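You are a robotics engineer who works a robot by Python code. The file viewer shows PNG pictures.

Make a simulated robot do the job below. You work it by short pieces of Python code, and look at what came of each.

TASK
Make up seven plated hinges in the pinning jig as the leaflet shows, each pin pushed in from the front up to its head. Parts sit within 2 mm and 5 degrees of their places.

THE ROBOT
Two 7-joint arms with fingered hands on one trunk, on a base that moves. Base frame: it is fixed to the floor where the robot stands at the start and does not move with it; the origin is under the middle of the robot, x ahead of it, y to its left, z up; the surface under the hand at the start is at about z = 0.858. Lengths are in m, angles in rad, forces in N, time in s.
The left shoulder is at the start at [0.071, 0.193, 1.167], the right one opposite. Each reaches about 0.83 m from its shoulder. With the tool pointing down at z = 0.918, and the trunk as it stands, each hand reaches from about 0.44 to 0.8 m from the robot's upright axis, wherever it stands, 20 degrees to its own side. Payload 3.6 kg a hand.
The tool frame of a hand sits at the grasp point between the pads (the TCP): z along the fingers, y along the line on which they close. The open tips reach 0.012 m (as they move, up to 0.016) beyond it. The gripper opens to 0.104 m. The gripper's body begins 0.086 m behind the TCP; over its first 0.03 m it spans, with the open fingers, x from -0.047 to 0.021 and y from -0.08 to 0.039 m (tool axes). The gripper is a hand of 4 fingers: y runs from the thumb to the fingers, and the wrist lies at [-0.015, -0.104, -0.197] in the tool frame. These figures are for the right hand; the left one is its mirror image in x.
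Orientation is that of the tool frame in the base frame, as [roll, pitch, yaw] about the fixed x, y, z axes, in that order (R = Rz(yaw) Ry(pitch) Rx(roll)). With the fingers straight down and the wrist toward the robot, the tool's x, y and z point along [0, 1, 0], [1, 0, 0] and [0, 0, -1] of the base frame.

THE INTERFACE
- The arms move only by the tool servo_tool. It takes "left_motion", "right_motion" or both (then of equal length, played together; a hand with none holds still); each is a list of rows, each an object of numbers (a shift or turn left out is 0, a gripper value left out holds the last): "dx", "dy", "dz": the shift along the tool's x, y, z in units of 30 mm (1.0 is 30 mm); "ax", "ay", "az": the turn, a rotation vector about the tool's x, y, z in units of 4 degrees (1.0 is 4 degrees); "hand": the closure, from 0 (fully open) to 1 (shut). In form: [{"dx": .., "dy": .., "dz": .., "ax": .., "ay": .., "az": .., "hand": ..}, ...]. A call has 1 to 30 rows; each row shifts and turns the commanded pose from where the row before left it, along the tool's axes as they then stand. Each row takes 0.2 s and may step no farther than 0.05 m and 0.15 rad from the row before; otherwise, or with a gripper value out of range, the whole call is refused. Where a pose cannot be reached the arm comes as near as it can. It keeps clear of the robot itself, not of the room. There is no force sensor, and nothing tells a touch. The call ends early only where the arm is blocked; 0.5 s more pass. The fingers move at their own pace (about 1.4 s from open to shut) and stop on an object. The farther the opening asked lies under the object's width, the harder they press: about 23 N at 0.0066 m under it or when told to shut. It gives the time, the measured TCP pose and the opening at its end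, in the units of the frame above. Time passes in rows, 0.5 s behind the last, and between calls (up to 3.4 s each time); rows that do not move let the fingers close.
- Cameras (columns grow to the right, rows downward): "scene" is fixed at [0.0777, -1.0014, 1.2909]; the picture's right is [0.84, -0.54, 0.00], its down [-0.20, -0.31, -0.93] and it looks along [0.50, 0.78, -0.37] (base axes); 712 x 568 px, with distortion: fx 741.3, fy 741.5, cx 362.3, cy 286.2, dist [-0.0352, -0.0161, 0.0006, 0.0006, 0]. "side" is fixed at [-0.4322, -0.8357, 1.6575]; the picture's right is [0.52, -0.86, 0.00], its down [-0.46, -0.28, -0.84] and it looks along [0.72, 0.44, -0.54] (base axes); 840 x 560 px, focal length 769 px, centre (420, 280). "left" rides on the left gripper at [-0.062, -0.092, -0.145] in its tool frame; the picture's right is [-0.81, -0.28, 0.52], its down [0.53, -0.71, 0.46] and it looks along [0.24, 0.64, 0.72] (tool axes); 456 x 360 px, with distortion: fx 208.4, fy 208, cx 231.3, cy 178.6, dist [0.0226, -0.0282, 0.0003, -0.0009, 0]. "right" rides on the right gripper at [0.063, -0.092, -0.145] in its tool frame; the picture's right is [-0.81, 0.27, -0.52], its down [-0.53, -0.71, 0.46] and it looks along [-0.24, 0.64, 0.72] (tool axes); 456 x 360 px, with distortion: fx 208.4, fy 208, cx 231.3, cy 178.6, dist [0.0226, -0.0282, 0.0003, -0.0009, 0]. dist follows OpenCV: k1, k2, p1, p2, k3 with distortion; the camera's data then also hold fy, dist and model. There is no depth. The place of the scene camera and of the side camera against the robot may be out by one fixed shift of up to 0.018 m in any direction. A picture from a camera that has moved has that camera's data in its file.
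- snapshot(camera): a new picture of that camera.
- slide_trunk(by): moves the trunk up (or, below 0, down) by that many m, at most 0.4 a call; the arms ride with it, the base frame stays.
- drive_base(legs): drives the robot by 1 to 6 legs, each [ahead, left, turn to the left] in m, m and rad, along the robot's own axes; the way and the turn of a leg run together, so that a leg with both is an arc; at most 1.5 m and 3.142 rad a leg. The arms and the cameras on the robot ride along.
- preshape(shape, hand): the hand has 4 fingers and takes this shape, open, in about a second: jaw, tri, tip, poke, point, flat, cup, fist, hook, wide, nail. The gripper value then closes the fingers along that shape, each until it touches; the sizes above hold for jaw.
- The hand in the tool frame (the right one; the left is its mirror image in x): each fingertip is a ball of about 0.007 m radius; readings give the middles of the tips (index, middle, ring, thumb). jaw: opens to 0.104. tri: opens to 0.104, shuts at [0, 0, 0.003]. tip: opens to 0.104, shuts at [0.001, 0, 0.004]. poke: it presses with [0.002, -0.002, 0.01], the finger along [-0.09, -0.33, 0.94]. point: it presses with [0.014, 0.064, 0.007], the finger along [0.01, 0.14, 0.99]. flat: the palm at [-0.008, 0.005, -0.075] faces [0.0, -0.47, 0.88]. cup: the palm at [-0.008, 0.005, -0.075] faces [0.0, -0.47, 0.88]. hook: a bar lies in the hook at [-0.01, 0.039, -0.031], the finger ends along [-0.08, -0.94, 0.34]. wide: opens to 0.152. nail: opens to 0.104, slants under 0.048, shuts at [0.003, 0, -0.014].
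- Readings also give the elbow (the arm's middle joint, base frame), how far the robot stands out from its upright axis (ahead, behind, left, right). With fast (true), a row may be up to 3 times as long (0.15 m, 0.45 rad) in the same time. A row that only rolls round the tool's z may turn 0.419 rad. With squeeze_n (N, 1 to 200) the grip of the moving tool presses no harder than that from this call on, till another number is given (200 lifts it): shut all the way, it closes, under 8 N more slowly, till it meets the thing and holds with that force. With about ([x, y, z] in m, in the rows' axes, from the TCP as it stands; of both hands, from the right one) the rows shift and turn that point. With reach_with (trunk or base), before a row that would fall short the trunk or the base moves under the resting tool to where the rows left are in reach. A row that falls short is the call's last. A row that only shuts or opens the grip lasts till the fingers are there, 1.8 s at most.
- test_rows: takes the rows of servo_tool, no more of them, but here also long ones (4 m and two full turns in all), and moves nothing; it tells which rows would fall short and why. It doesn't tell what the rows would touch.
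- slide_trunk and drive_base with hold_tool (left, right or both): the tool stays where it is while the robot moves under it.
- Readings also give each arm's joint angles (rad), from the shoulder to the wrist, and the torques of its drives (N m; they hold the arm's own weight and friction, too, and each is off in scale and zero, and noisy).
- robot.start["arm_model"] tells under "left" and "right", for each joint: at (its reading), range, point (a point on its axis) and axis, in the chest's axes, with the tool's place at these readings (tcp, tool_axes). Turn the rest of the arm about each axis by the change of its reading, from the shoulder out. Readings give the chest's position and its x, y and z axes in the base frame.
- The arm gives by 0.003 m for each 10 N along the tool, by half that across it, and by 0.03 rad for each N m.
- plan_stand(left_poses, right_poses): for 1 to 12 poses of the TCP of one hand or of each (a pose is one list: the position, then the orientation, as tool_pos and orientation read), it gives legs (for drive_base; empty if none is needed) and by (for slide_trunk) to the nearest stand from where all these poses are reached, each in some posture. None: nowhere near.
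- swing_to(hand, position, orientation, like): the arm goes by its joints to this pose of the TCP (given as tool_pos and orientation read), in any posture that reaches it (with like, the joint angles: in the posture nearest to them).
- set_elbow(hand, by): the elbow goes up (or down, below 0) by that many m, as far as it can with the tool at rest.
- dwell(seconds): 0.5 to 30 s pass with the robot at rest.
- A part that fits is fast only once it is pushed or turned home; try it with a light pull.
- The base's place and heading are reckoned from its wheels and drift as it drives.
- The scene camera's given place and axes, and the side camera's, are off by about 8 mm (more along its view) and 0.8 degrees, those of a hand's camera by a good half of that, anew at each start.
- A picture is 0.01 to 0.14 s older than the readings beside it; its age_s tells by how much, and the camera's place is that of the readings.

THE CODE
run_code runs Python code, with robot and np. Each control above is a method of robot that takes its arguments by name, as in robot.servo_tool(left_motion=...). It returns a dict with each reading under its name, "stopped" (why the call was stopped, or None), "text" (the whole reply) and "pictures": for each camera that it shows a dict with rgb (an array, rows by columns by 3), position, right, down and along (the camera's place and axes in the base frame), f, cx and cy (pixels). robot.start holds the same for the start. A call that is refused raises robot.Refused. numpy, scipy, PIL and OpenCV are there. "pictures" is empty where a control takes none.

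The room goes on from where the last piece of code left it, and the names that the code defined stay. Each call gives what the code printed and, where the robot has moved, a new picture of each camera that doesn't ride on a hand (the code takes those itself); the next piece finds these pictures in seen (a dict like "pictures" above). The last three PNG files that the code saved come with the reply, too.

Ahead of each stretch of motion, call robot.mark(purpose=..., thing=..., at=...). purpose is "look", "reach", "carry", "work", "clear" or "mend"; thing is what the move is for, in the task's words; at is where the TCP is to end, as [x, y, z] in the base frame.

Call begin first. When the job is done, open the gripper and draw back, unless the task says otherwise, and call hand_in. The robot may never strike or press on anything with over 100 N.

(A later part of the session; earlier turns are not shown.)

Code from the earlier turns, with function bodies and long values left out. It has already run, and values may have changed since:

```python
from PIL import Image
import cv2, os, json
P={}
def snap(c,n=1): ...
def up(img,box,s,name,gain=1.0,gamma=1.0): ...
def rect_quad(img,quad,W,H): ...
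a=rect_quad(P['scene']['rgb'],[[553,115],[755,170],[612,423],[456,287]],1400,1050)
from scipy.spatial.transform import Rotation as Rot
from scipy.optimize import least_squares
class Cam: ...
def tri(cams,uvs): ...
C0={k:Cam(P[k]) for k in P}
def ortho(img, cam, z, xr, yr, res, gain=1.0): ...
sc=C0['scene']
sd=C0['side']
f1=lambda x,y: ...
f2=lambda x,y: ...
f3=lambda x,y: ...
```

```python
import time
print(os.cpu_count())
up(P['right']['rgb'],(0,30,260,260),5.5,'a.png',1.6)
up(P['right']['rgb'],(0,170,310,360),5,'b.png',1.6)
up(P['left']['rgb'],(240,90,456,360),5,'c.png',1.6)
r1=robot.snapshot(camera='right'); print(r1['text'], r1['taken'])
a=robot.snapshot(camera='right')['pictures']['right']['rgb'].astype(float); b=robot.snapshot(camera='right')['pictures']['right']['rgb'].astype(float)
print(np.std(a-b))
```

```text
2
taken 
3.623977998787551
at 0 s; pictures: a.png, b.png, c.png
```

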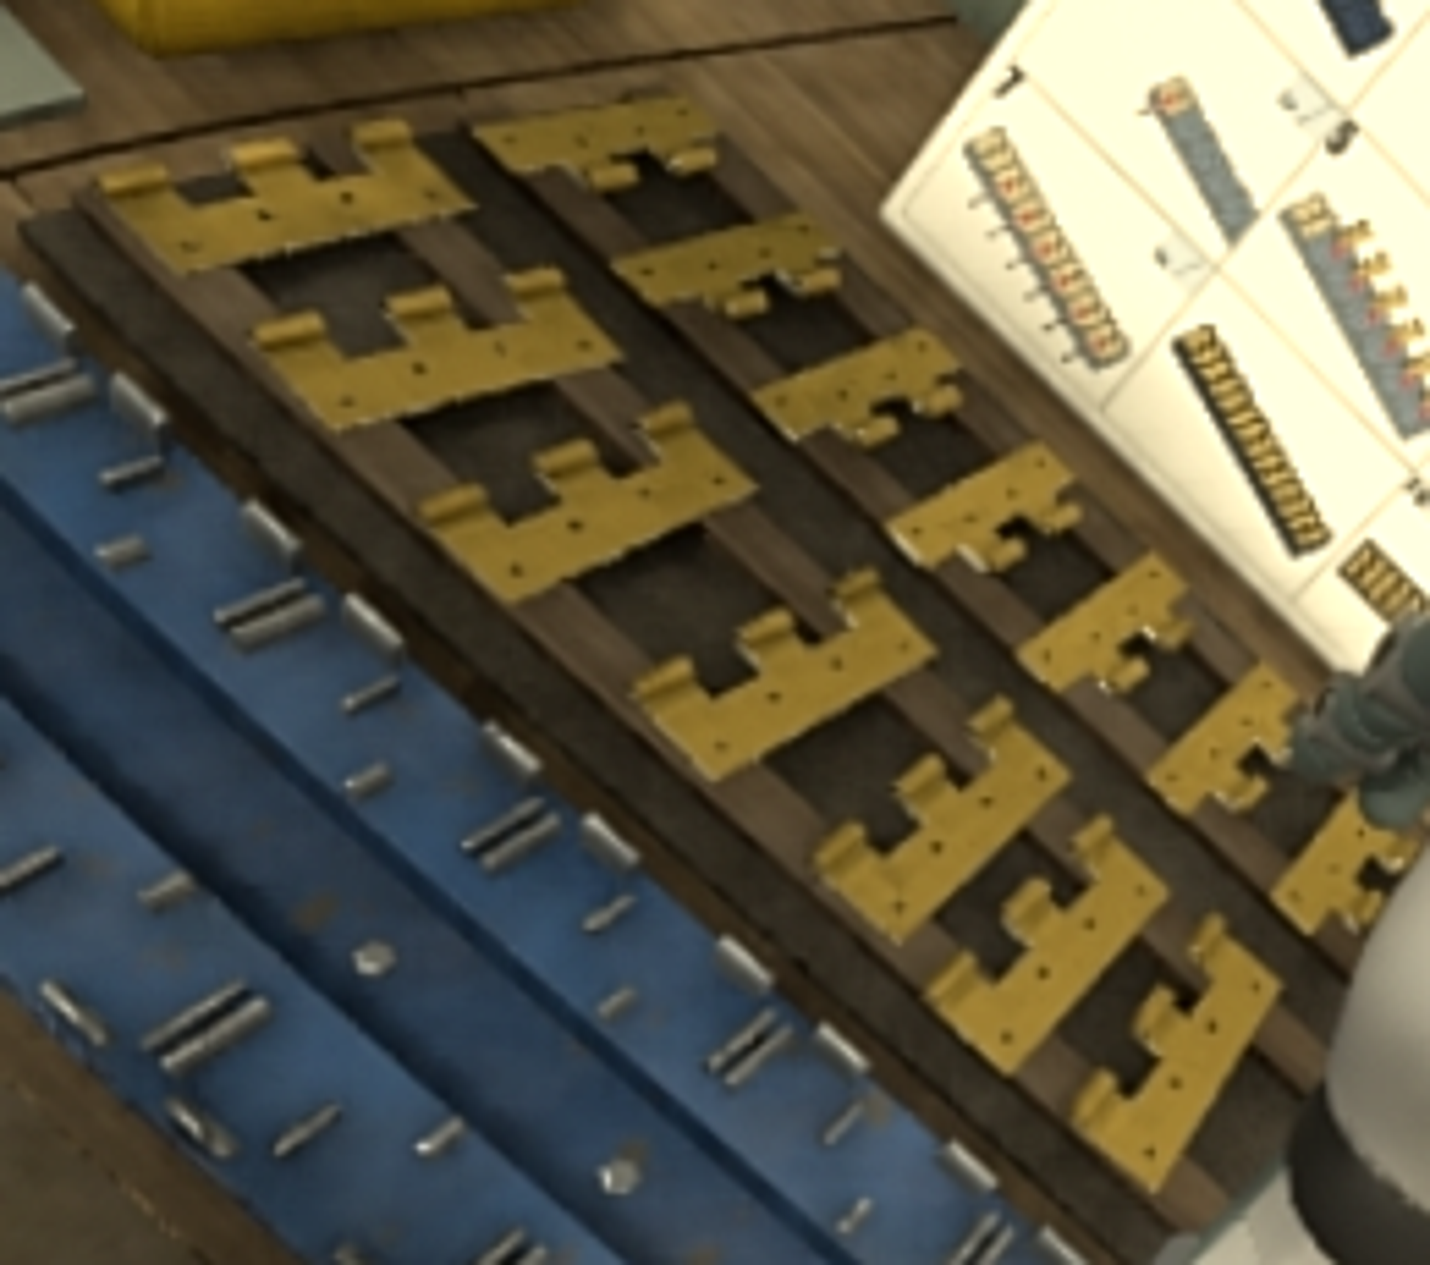

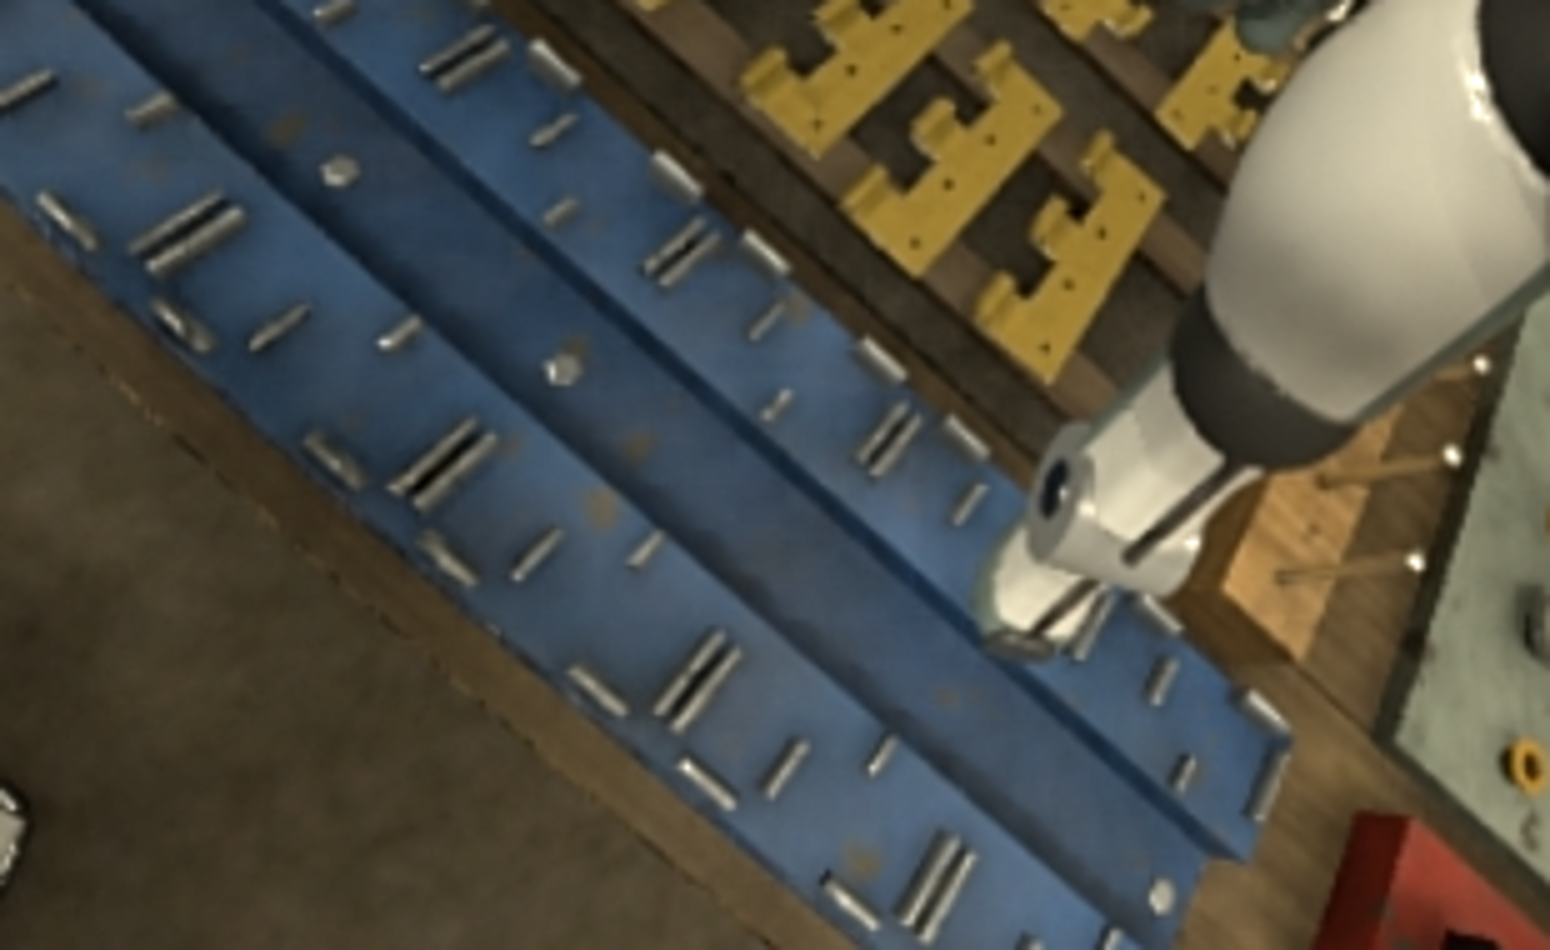

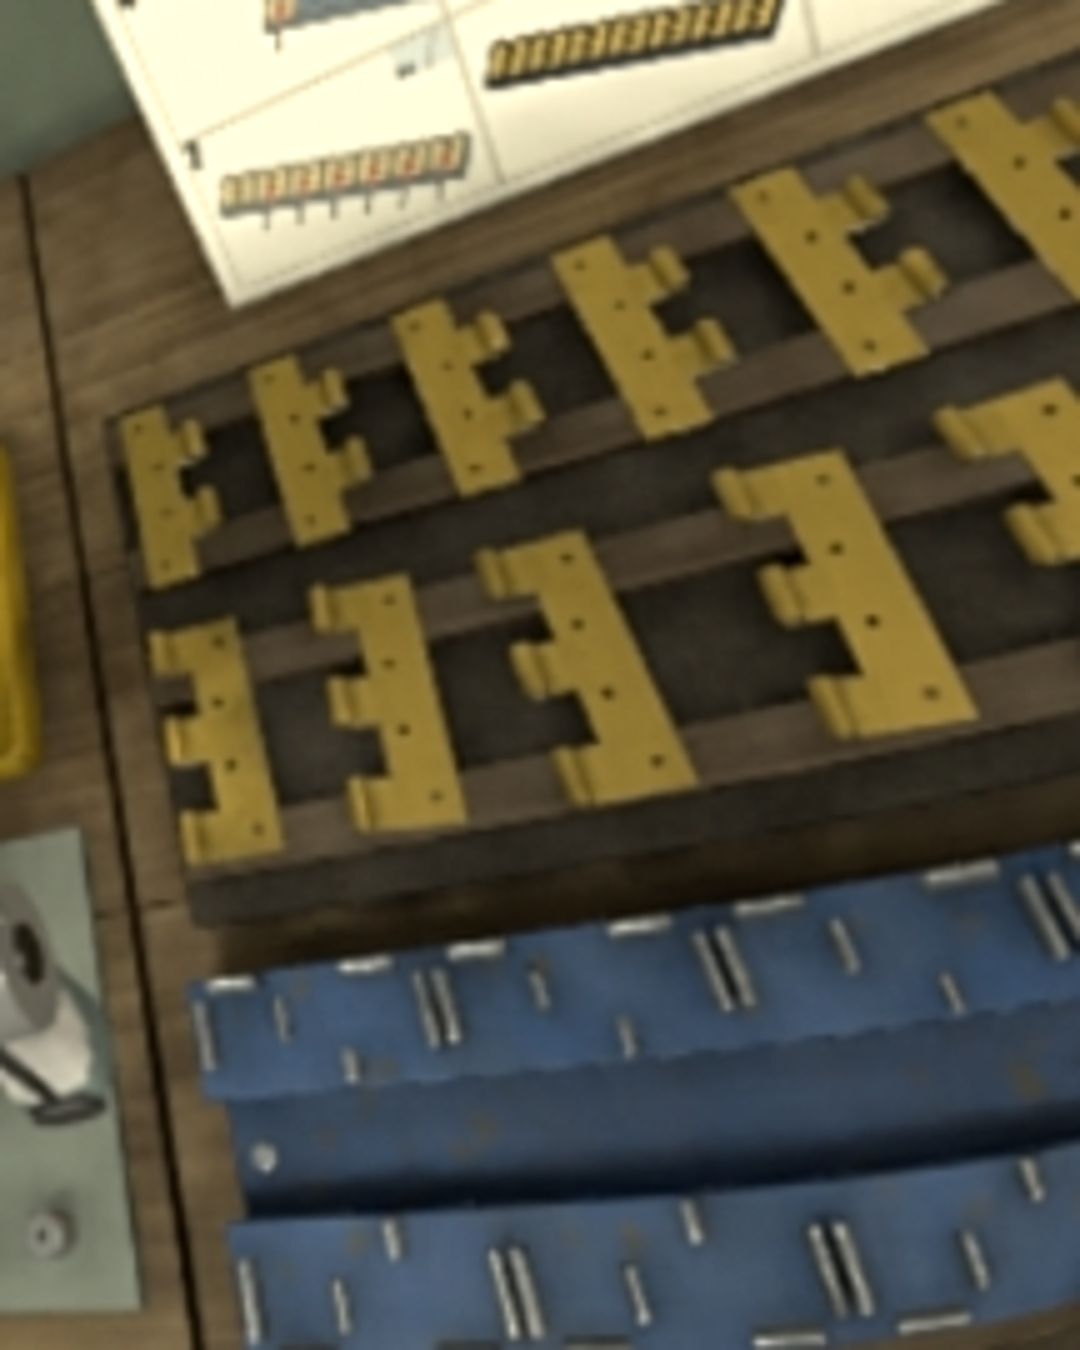

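```python
from scipy import ndimage as ndi
def gray(p): 
    a=p['flt'] if 'flt' in p else p['rgb'].astype(np.float32)
    return (0.5*a[...,0]+0.5*a[...,1]).astype(np.float32)
def blob(g,uv,dark=True,r=2,sig=0.8):
    # subpixel extremum of LoG
    L=ndi.gaussian_laplace(g,sig)*(1 if dark else -1)
    x,y=int(round(uv[0])),int(round(uv[1]))
    if x<r+2 or y<r+2 or x>g.shape[1]-r-3 or y>g.shape[0]-r-3: return np.array(uv),0
    w=L[y-r:y+r+1,x-r:x+r+1]
    yy,xx=np.mgrid[-r:r+1,-r:r+1]
    w2=w*np.exp(-((xx+x-uv[0])**2+(yy+y-uv[1])**2)/(2*1.5**2))
    j,i=np.unravel_index(np.argmax(w2),w.shape); x+=i-r; y+=j-r
    def sp(a,b,c): 
        d=a-2*b+c
        return 0.5*(a-c)/d if d<0 else 0
    return np.array([x+np.clip(sp(L[y,x-1],L[y,x],L[y,x+1]),-1,1),y+np.clip(sp(L[y-1,x],L[y,x],L[y+1,x]),-1,1)]),L[y,x]
fr=lambda x,y:np.array([0+x/5.5-0.5,30+y/5.5-0.5]); fl=lambda x,y:np.array([240+x/5-0.5,90+y/5-0.5]); frb=lambda x,y:np.array([x/5-0.5,170+y/5-0.5])
raw={'right':(fr,{'A1':[(190,246),(264,215),(347,197),(430,195)],'A2':[(346,402),(419,369),(501,348),(582,345)],'A3':[(516,569),(574,525),(646,492),(718,481)],
'A4':[(721,745),(774,696),(836,663),(902,647)],'A5':[(898,906),(936,847),(987,801),(1042,774)],'A6':[(1006,1037),(1043,972),(1089,922),(1141,890)],'A7':[(1150,1152),(1175,1083),(1212,1025),(1256,986)],
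'B1':[(511,141),(581,140),(637,130),(677,113)],'B2':[(648,271),(712,266),(765,253),(804,230)],'B3':[(777,406),(837,391),(885,373),(921,346)],'B4':[(916,530),(969,518),(1011,494),(1042,462)],
'B5':[(1046,655),(1092,636),(1129,610),(1154,574)],'B6':[(1171,778),(1215,752),(1246,722),(1266,685)],'B7':[(1295,895),(1334,866),(1361,834),None]}),
'left':(fl,{'A1':[(257,828),(231,765),(217,702),(220,641)],'A2':[(436,796),(403,729),(388,663),(389,600)],'A3':[(657,761),(608,693),(577,624),(567,557)],'A4':[(931,692),(873,621),(836,548),(823,479)],'A5':[None,None,None,(1049,409)],
'B1':[(166,566),(167,513),(156,467),(139,428)],'B2':[(310,520),(310,467),(295,417),(268,378)],'B3':[(475,468),(468,414),(446,367),(415,326)],'B4':[(659,411),(647,355),(620,304),(580,265)],'B5':[(869,346),(848,288),(811,236),(764,197)],'B6':[None,None,(1019,162),(961,122)]}),
'scene':(f3,{'A1':[None,(570,139),None,(718,131)],'A2':[(541,222),(615,210),(697,203),(768,202)],'A3':[(574,307),(654,288),(733,278),(812,277)],'A4':[(648,409),(729,392),(816,383),(904,380)],'A5':[(715,524),(799,502),(887,486),(981,482)],'A6':[(740,625),(831,600),(926,585),(1026,580)],'A7':[(823,745),None,(1016,692),(1119,685)]}),
'scene2':(f1,{'B1':[(98,102),(168,104),(232,97),(293,84)],'B2':[(153,166),(226,163),(294,156),(361,141)],'B3':[(213,238),(293,236),(365,227),(430,212)],'B4':[(285,320),(365,317),(440,306),(510,288)],'B5':[(361,410),(450,407),(531,395),(605,374)],'B6':[(453,516),(546,512),(633,498),(710,476)],'B7':[None,(659,634),(752,617),(830,591)]})}
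obs0=[]
for k,(f,dd) in raw.items():
    c=k.rstrip('2'); g=gray(P[c])
    for n,l in dd.items():
        for i,q in enumerate(l):
            if q is None: continue
            uv,s=blob(g,f(*q),r=1)
            obs0.append((c,f'{n}h{i}',uv))
for c,n,uv in [('right','b2',fr(374,958)),('right','b3',fr(620,1176)),('right','b4',frb(1161,896)),('left','b1',fl(263,1158)),('scene','b1',f3(207,176)),('scene','b2',f3(290,470)),('scene','b3',f3(329,609)),('scene','b4',f3(500,1212)),('side','b1',f2(145,254)),('side','b3',f2(515,507)),('side','b4',f2(883,760))]:
    obs0.append((c,n,uv))
for i,(a,b) in enumerate(zip([(198,674),(380,643),(556,612),(727,582),(890,554),(1048,528),(1201,503)],[(992,484),(1045,446),(1096,410),(1143,376),(1189,343),(1233,313),(1276,283)])):
    obs0.append(('scene',f'ph{i+1}',f1(*a))); obs0.append(('side',f'ph{i+1}',f2(*b)))
for i,a in enumerate([(1415,562),(1451,455),(1481,364)]): obs0.append(('right',f'ph{i+1}',frb(*a)))
up(P['side']['rgb'],(300,225,590,395),5,'a.png',1.6)
up(P['side']['rgb'],(230,255,400,400),8,'b.png',1.7)
up(P['side']['rgb'],(380,350,560,500),8,'c.png',1.7)
```

```text
at 0 s; pictures: a.png, b.png, c.png
```

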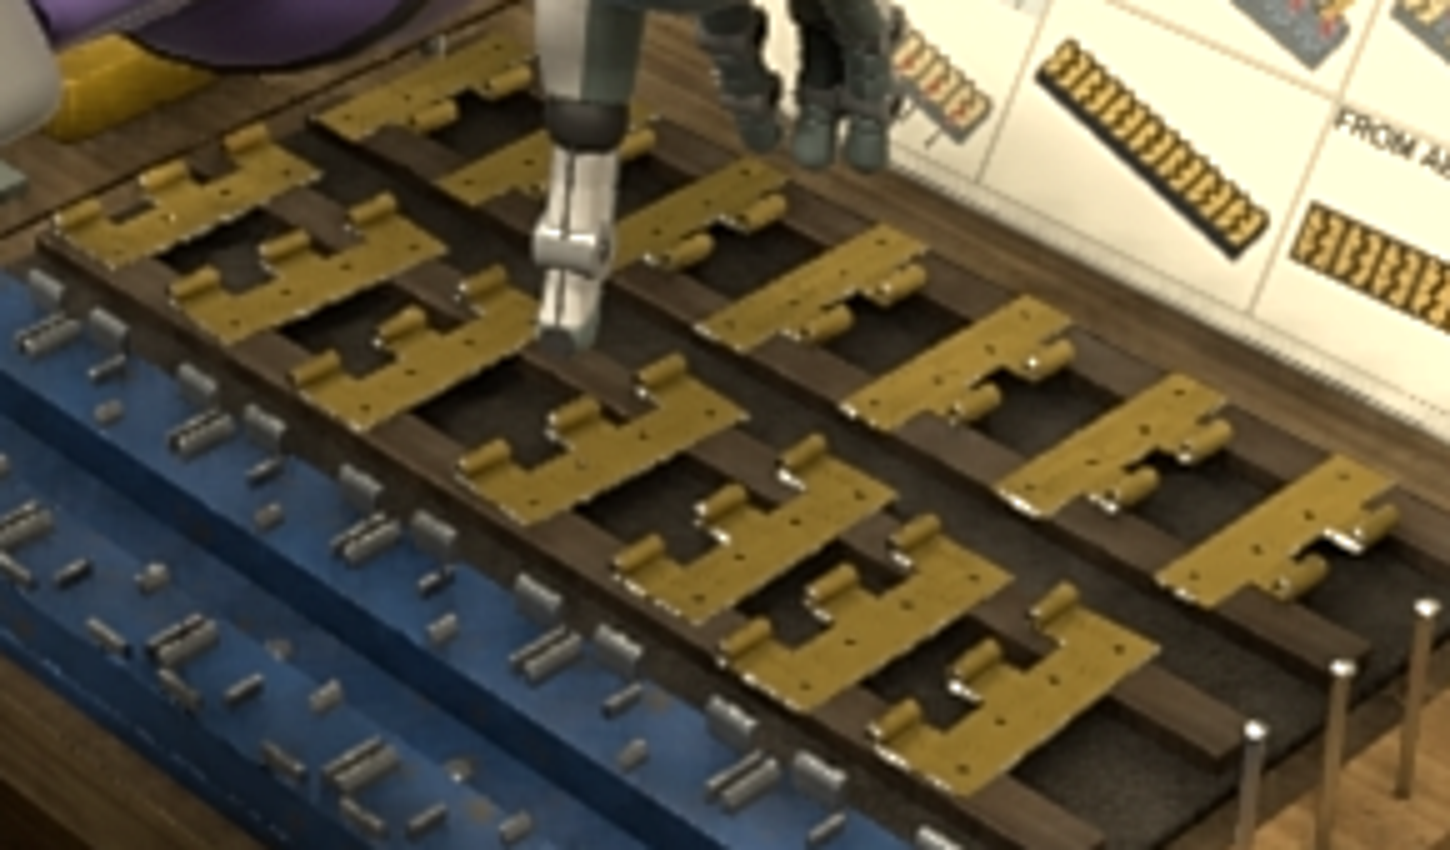

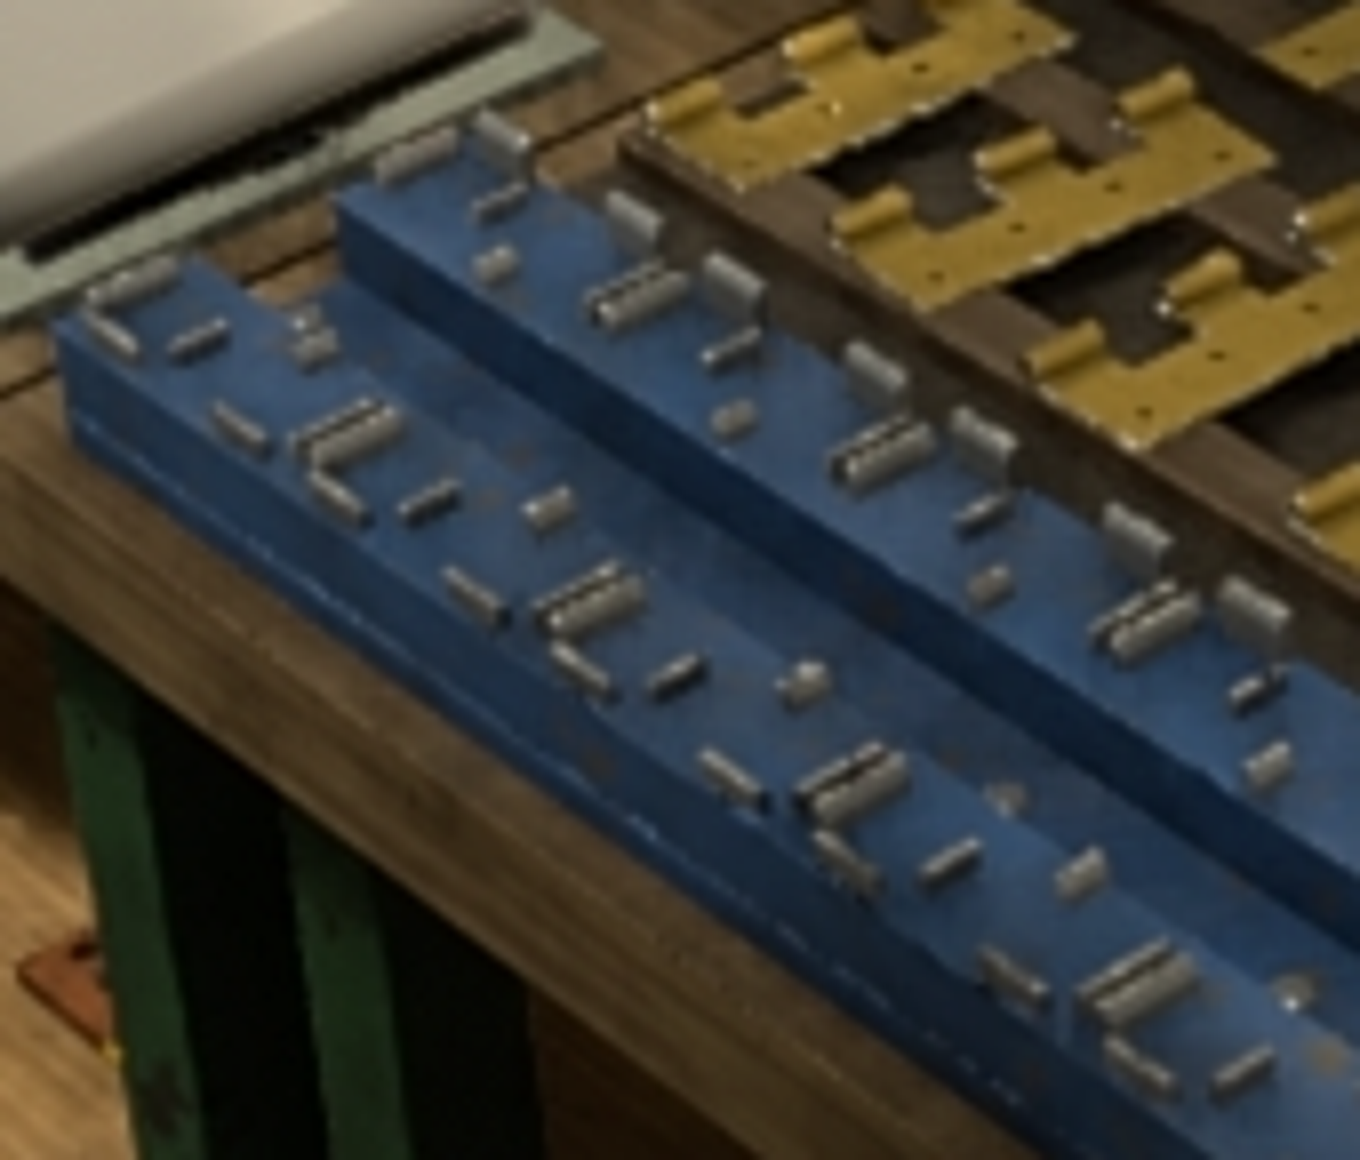

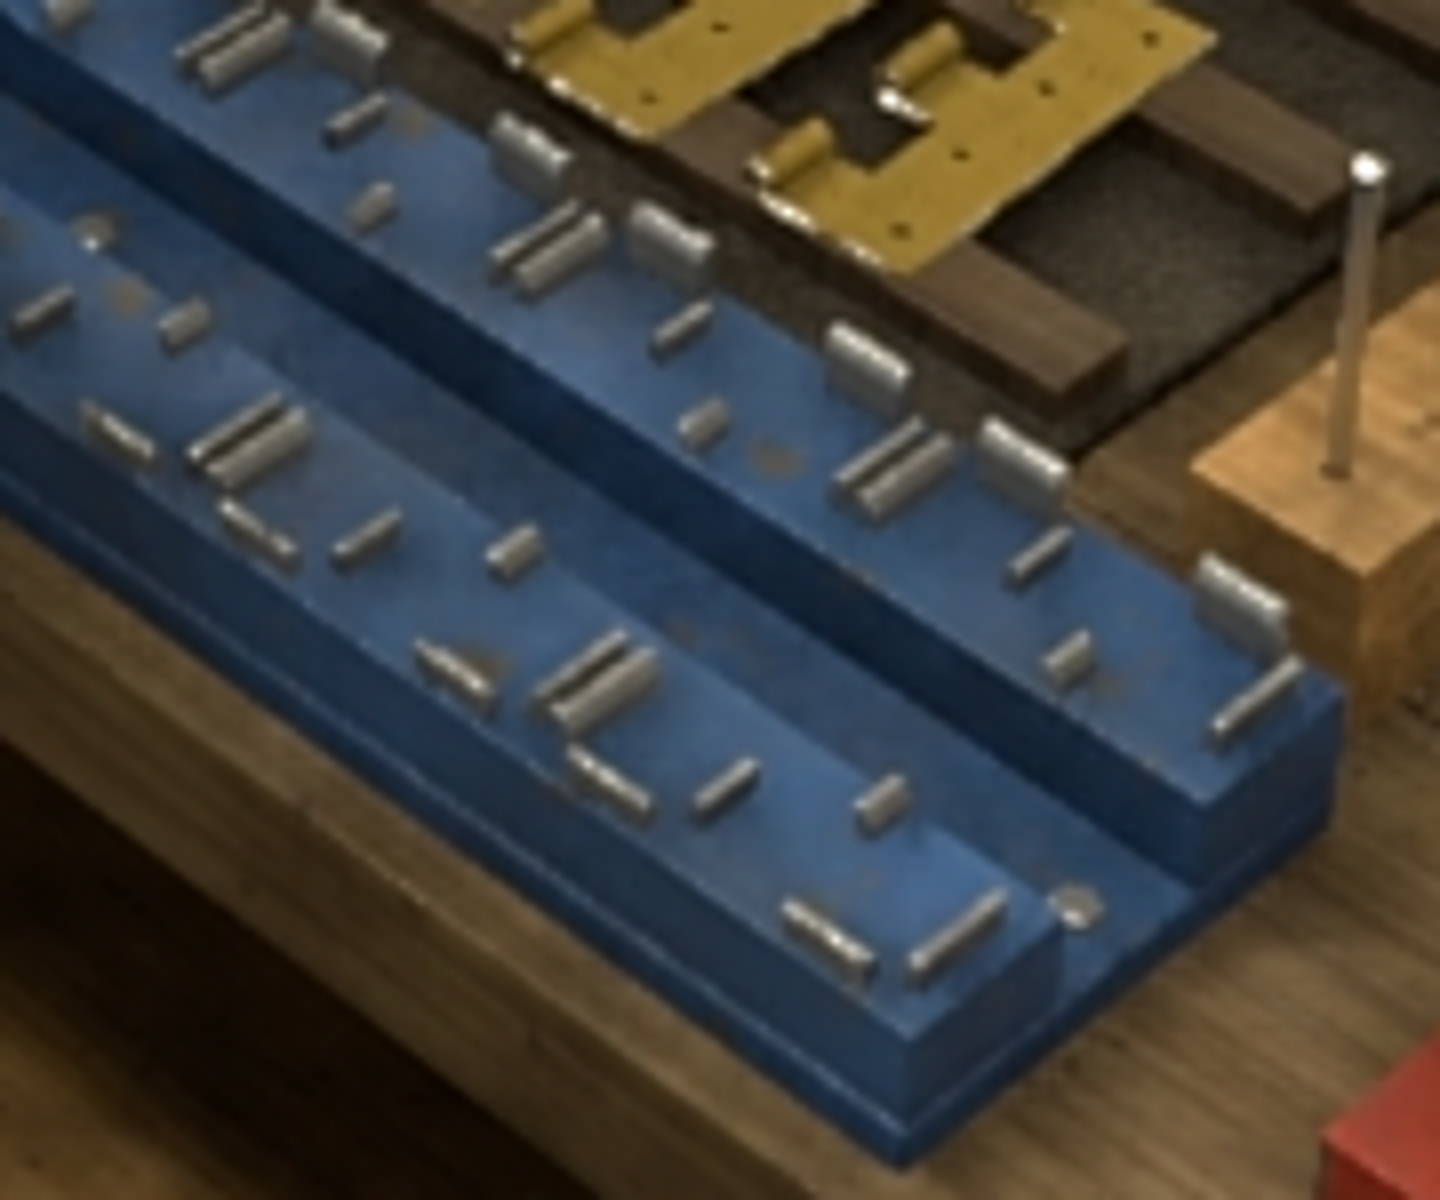

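```python
fs=lambda x,y:np.array([300+x/5-0.5,225+y/5-0.5])
g=gray(P['side'])
for n,l in {'A1':[None,None,(225,192),(288,174)],'A2':[(235,322),(286,293),(346,267),(413,248)],'A3':[(365,408),(410,373),(471,342),None],'A4':[(533,502),(582,465),(645,435),(709,412)],
 'A5':[(697,597),(740,556),(796,521),(859,495)],'A6':[(805,685),(850,642),(906,604),(975,577)],'A7':[(963,769),(1000,721),(1054,680),(1119,648)],'B5':[None,(937,380),(991,348),(1023,315)],'B6':[None,(1092,462),(1146,429),(1178,394)],'B7':[(1194,576),(1257,549),(1309,515),(1340,476)]}.items():
    for i,q in enumerate(l):
        if q is None: continue
        obs0.append(('side',f'{n}h{i}',blob(g,fs(*q),r=1)[0]))
# jig top corners and block corners
fsb=lambda x,y:np.array([230+x/8-0.5,255+y/8-0.5]); fsc=lambda x,y:np.array([380+x/8-0.5,350+y/8-0.5])
obs0+= [('side','jFR',fsc(905,1042)),('scene','jFR',f3(214,1232)),('side','jFL',fsb(53,326)),('scene','jFL',f3(50,136)),('side','jBR',fsc(1347,690)),('scene','jBR',f3(788,1118)),
('side','jbL',fsb(338,196)),('scene','jbL',f3(250,112)),('left','jbL',fl(208,1100)),('side','jfR',fsc(1062,922)),('scene','jfR',f3(414,1190)),('side','jbR',fsc(1208,803)),('right','jbR',frb(1250,862))]
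def camadj(c,v):
    d=c.copy(); d.C=c.C+v[:3]; d.R=Rot.from_rotvec(v[3:]).as_matrix()@c.R; return d
names=sorted({n for c,n,uv in obs0 if sum(1 for o in obs0 if o[1]==n)>1})
O=[o for o in obs0 if o[1] in names]
X0={n:tri([C0[c] for c,m,uv in O if m==n],[uv for c,m,uv in O if m==n])[0] for n in names}
cn=['scene','side','left','right']
def res(v,full=False):
    cs={c:camadj(C0[c],v[6*i:6*i+6]) for i,c in enumerate(cn)}
    X=v[26:].reshape(-1,3); idx={n:i for i,n in enumerate(names)}
    r=[]
    for c in cn:
        oo=[o for o in O if o[0]==c]
        e=cs[c].proj(X[[idx[o[1]] for o in oo]])-np.array([o[2] for o in oo])
        w=np.array([1/0.25 if 'h' in o[1][2:3] else 1/0.5 for o in oo])
        r.append((e*w[:,None]).ravel())
    for i,c in enumerate(cn):
        r.append(v[6*i:6*i+3]/(0.012 if i<2 else 0.003)); r.append(v[6*i+3:6*i+6]/(0.009 if i<2 else 0.005))
    r.append([(X[idx[n],2]-v[24])/0.0002 for n in names if n[0] in 'AB'])
    r.append([(X[idx[n],2]-v[25])/0.0005 for n in names if n[:2]=='ph'])
    if full: return cs,{n:X[idx[n]] for n in names}
    return np.concatenate(r)
v0=np.concatenate([np.zeros(24),[0.875,0.96],np.array([X0[n] for n in names]).ravel()])
s=least_squares(res,v0,loss='soft_l1',x_scale=1e-3)
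CS,XS=res(s.x,True)
print(np.round(s.x[:24].reshape(4,6),4),s.x[24:26],s.cost)
for c in cn:
    e=np.array([CS[c].proj(XS[n])-uv for cc,n,uv in O if cc==c]); print(c,e.std(0),np.abs(e).max())
for n in names: print(n,np.round(XS[n],4))
```

```text
[[ 0.0057  0.0059 -0.0064 -0.0109  0.0143 -0.0004]
 [-0.0079 -0.0044 -0.0086  0.0008  0.0084 -0.003 ]
 [ 0.0012 -0.0001 -0.0012 -0.0009 -0.0024  0.0016]
 [-0.0011  0.      0.0024  0.0013 -0.0025 -0.0013]] [0.87284804 0.96384669] 53.28107288314636
scene [0.11779841 0.11446178] 0.4194314593411832
side [0.16625183 0.24938191] 0.7729993406418316
left [0.10175524 0.14077945] 0.3487440369041792
right [0.13509418 0.15032707] 0.5132006675627849
A1h0 [ 0.522  -0.03    0.8729]
A1h1 [ 0.5501 -0.0325  0.8728]
A1h2 [ 0.5777 -0.0394  0.8728]
A1h3 [ 0.6024 -0.0519  0.8728]
A2h0 [ 0.5035 -0.0991  0.8729]
A2h1 [ 0.5311 -0.1022  0.8728]
A2h2 [ 0.5576 -0.111   0.8728]
A2h3 [ 0.5813 -0.1257  0.8728]
A3h0 [ 0.482  -0.1714  0.8729]
A3h1 [ 0.5096 -0.1723  0.8728]
A3h2 [ 0.5369 -0.1793  0.8729]
A3h3 [ 0.5615 -0.1919  0.8729]
A4h0 [ 0.4643 -0.2536  0.8729]
A4h1 [ 0.4917 -0.2562  0.8728]
A4h2 [ 0.5184 -0.2651  0.8728]
A4h3 [ 0.5423 -0.2791  0.8729]
A5h0 [ 0.4457 -0.3299  0.8729]
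A5h1 [ 0.4733 -0.33    0.8728]
A5h2 [ 0.5007 -0.3363  0.8729]
A5h3 [ 0.5256 -0.3481  0.8728]
A6h0 [ 0.4233 -0.3827  0.8729]
A6h1 [ 0.4517 -0.3842  0.8727]
A6h2 [ 0.4782 -0.3913  0.8729]
A6h3 [ 0.5034 -0.4033  0.8728]
A7h0 [ 0.4123 -0.4452  0.8729]
A7h1 [ 0.4396 -0.4448  0.8729]
A7h2 [ 0.4676 -0.4503  0.8728]
A7h3 [ 0.4927 -0.4614  0.8728]
B1h0 [ 0.651  -0.0467  0.8729]
B1h1 [ 0.6759 -0.0594  0.8728]
B1h2 [ 0.7028 -0.0666  0.8728]
B1h3 [ 0.7304 -0.068   0.8728]
B2h0 [ 0.6329 -0.1166  0.8729]
B2h1 [ 0.6576 -0.1289  0.8729]
B2h2 [ 0.6849 -0.1362  0.8728]
B2h3 [ 0.7125 -0.1374  0.8729]
B3h0 [ 0.6145 -0.1859  0.8729]
B3h1 [ 0.6392 -0.1988  0.8729]
B3h2 [ 0.6663 -0.2062  0.8728]
B3h3 [ 0.6944 -0.2066  0.8728]
B4h0 [ 0.5964 -0.2559  0.8728]
B4h1 [ 0.6209 -0.2686  0.8728]
B4h2 [ 0.6487 -0.2757  0.8728]
B4h3 [ 0.6758 -0.2768  0.8729]
B5h0 [ 0.5781 -0.3261  0.873 ]
B5h1 [ 0.6032 -0.3385  0.8729]
B5h2 [ 0.6301 -0.3454  0.8729]
B5h3 [ 0.6577 -0.3462  0.8729]
B6h0 [ 0.5606 -0.3957  0.8728]
B6h1 [ 0.5849 -0.4078  0.8728]
B6h2 [ 0.6121 -0.4152  0.8728]
B6h3 [ 0.6399 -0.4164  0.8729]
B7h0 [ 0.5425 -0.4654  0.8728]
B7h1 [ 0.5667 -0.478   0.8728]
B7h2 [ 0.5938 -0.4854  0.8728]
B7h3 [ 0.621  -0.4862  0.8729]
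b1 [0.4211 0.0218 0.8679]
b2 [ 0.3577 -0.2217  0.8676]
b3 [ 0.3357 -0.3063  0.8678]
b4 [ 0.2721 -0.5499  0.8674]
jBR [ 0.3247 -0.5761  0.8867]
jFL [0.3706 0.0494 0.8854]
jFR [ 0.2144 -0.5458  0.8858]
jbL [0.442  0.0271 0.8879]
jbR [ 0.2877 -0.5666  0.8877]
jfR [ 0.2516 -0.5563  0.8867]
ph1 [ 0.3694 -0.554   0.9638]
ph2 [ 0.4083 -0.5641  0.9639]
ph3 [ 0.4472 -0.5742  0.964 ]
ph4 [ 0.4866 -0.5839  0.9638]
ph5 [ 0.5252 -0.594   0.9639]
ph6 [ 0.5636 -0.6043  0.9638]
ph7 [ 0.6021 -0.6149  0.9638]
at 0 s; pictures: none, as the robot has not moved
```

```python
JO=(XS['b1']+XS['b4'])/2; JO[2]=0
dv=XS['b1']-XS['b4']; JA=np.arctan2(dv[1],dv[0])-np.pi/2
def Rz(a): return Rot.from_euler('z',a).as_matrix()
def j2w(p): return np.asarray(p,float)@Rz(JA).T+JO
def w2j(p): return (np.asarray(p,float)-JO)@Rz(JA)
print(JO,np.degrees(JA))
for n in ['b1','b2','b3','b4','jBR','jFL','jFR','jbL','jbR','jfR','ph1','ph2','ph7']+[f'{a}{i}h{k}' for a in 'AB' for i in (1,7) for k in range(4)]: print(n,np.round(w2j(XS[n])*1000,1))
from PIL import ImageDraw
def orthoj(p,cam,z,ur,vr,res,gain=1.6,grid=0.01,f=None):
    f=f or j2w
    img=p['flt'] if 'flt' in p else p['rgb']
    us=np.arange(ur[1],ur[0],-res)-res/2; vs=np.arange(vr[1],vr[0],-res)-res/2
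    U,V=np.meshgrid(us,vs,indexing='ij')
    uv=cam.proj(f(np.stack([U,V,np.full_like(U,z)],-1))).astype(np.float32)
    o=np.clip(cv2.remap(img.astype(np.float32),uv[...,0],uv[...,1],cv2.INTER_CUBIC)*gain,0,255).astype(np.uint8)
    im=Image.fromarray(o); d=ImageDraw.Draw(im)
    if grid:
        for u in np.arange(np.ceil(ur[0]/grid)*grid,ur[1],grid):
            y=(ur[1]-u)/res; d.line([(0,y),(8,y)],fill=(255,255,255)); d.text((10,y-5),f'{u*1000:.0f}',fill=(255,255,255))
            for v in np.arange(np.ceil(vr[0]/grid)*grid,vr[1],grid):
                x=(vr[1]-v)/res; d.ellipse([x-1,y-1,x+1,y+1],fill=(255,0,0))
        for v in np.arange(np.ceil(vr[0]/grid)*grid,vr[1],grid):
            x=(vr[1]-v)/res; d.line([(x,0),(x,8)],fill=(255,255,255)); d.text((x-8,10),f'{v*1000:.0f}',fill=(255,255,255))
    return im
orthoj(P['right'],CS['right'],0.8875,(-0.07,0.07),(-0.14,0.06),0.00014).save('a.png')
orthoj(P['left'],CS['left'],0.873,(0.09,0.36),(0.05,0.33),0.0002).save('b.png')
orthoj(P['scene'],CS['scene'],0.873,(0.09,0.36),(-0.2,0.08),0.0002).save('c.png')
```

```text
[ 0.3466162 -0.2640424  0.       ] -14.60090596244246
b1 [ -0.  295.4 867.9]
b2 [1.000e-01 4.380e+01 8.676e+02]
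b3 [ 1.000e-01 -4.360e+01  8.678e+02]
b4 [   0.  -295.4  867.4]
jBR [  57.4 -307.5  886.7]
jFL [-55.8 309.4 885.4]
jFR [ -56.9 -306.   885.8]
jbL [ 18.9 305.8 887.9]
jbR [  19.3 -307.6  887.7]
jfR [ -18.3 -306.8  886.7]
ph1 [  95.2 -274.8  963.8]
ph2 [ 135.4 -274.8  963.9]
ph7 [ 335.7 -275.1  963.8]
A1h0 [110.7 270.7 872.9]
A1h1 [138.5 275.3 872.8]
A1h2 [167.  275.7 872.8]
A1h3 [194.  269.7 872.8]
A7h0 [ 109.2 -158.7  872.9]
A7h1 [ 135.6 -151.5  872.9]
A7h2 [ 164.  -149.8  872.8]
A7h3 [ 191.1 -154.2  872.8]
B1h0 [239.7 287.1 872.9]
B1h1 [267.  281.1 872.8]
B1h2 [294.9 280.8 872.8]
B1h3 [322.  286.4 872.8]
B7h0 [ 240.3 -145.5  872.8]
B7h1 [ 267.  -151.6  872.8]
B7h2 [ 295.  -151.8  872.8]
B7h3 [ 321.5 -145.8  872.9]
at 0 s; pictures: a.png, b.png, c.png
```

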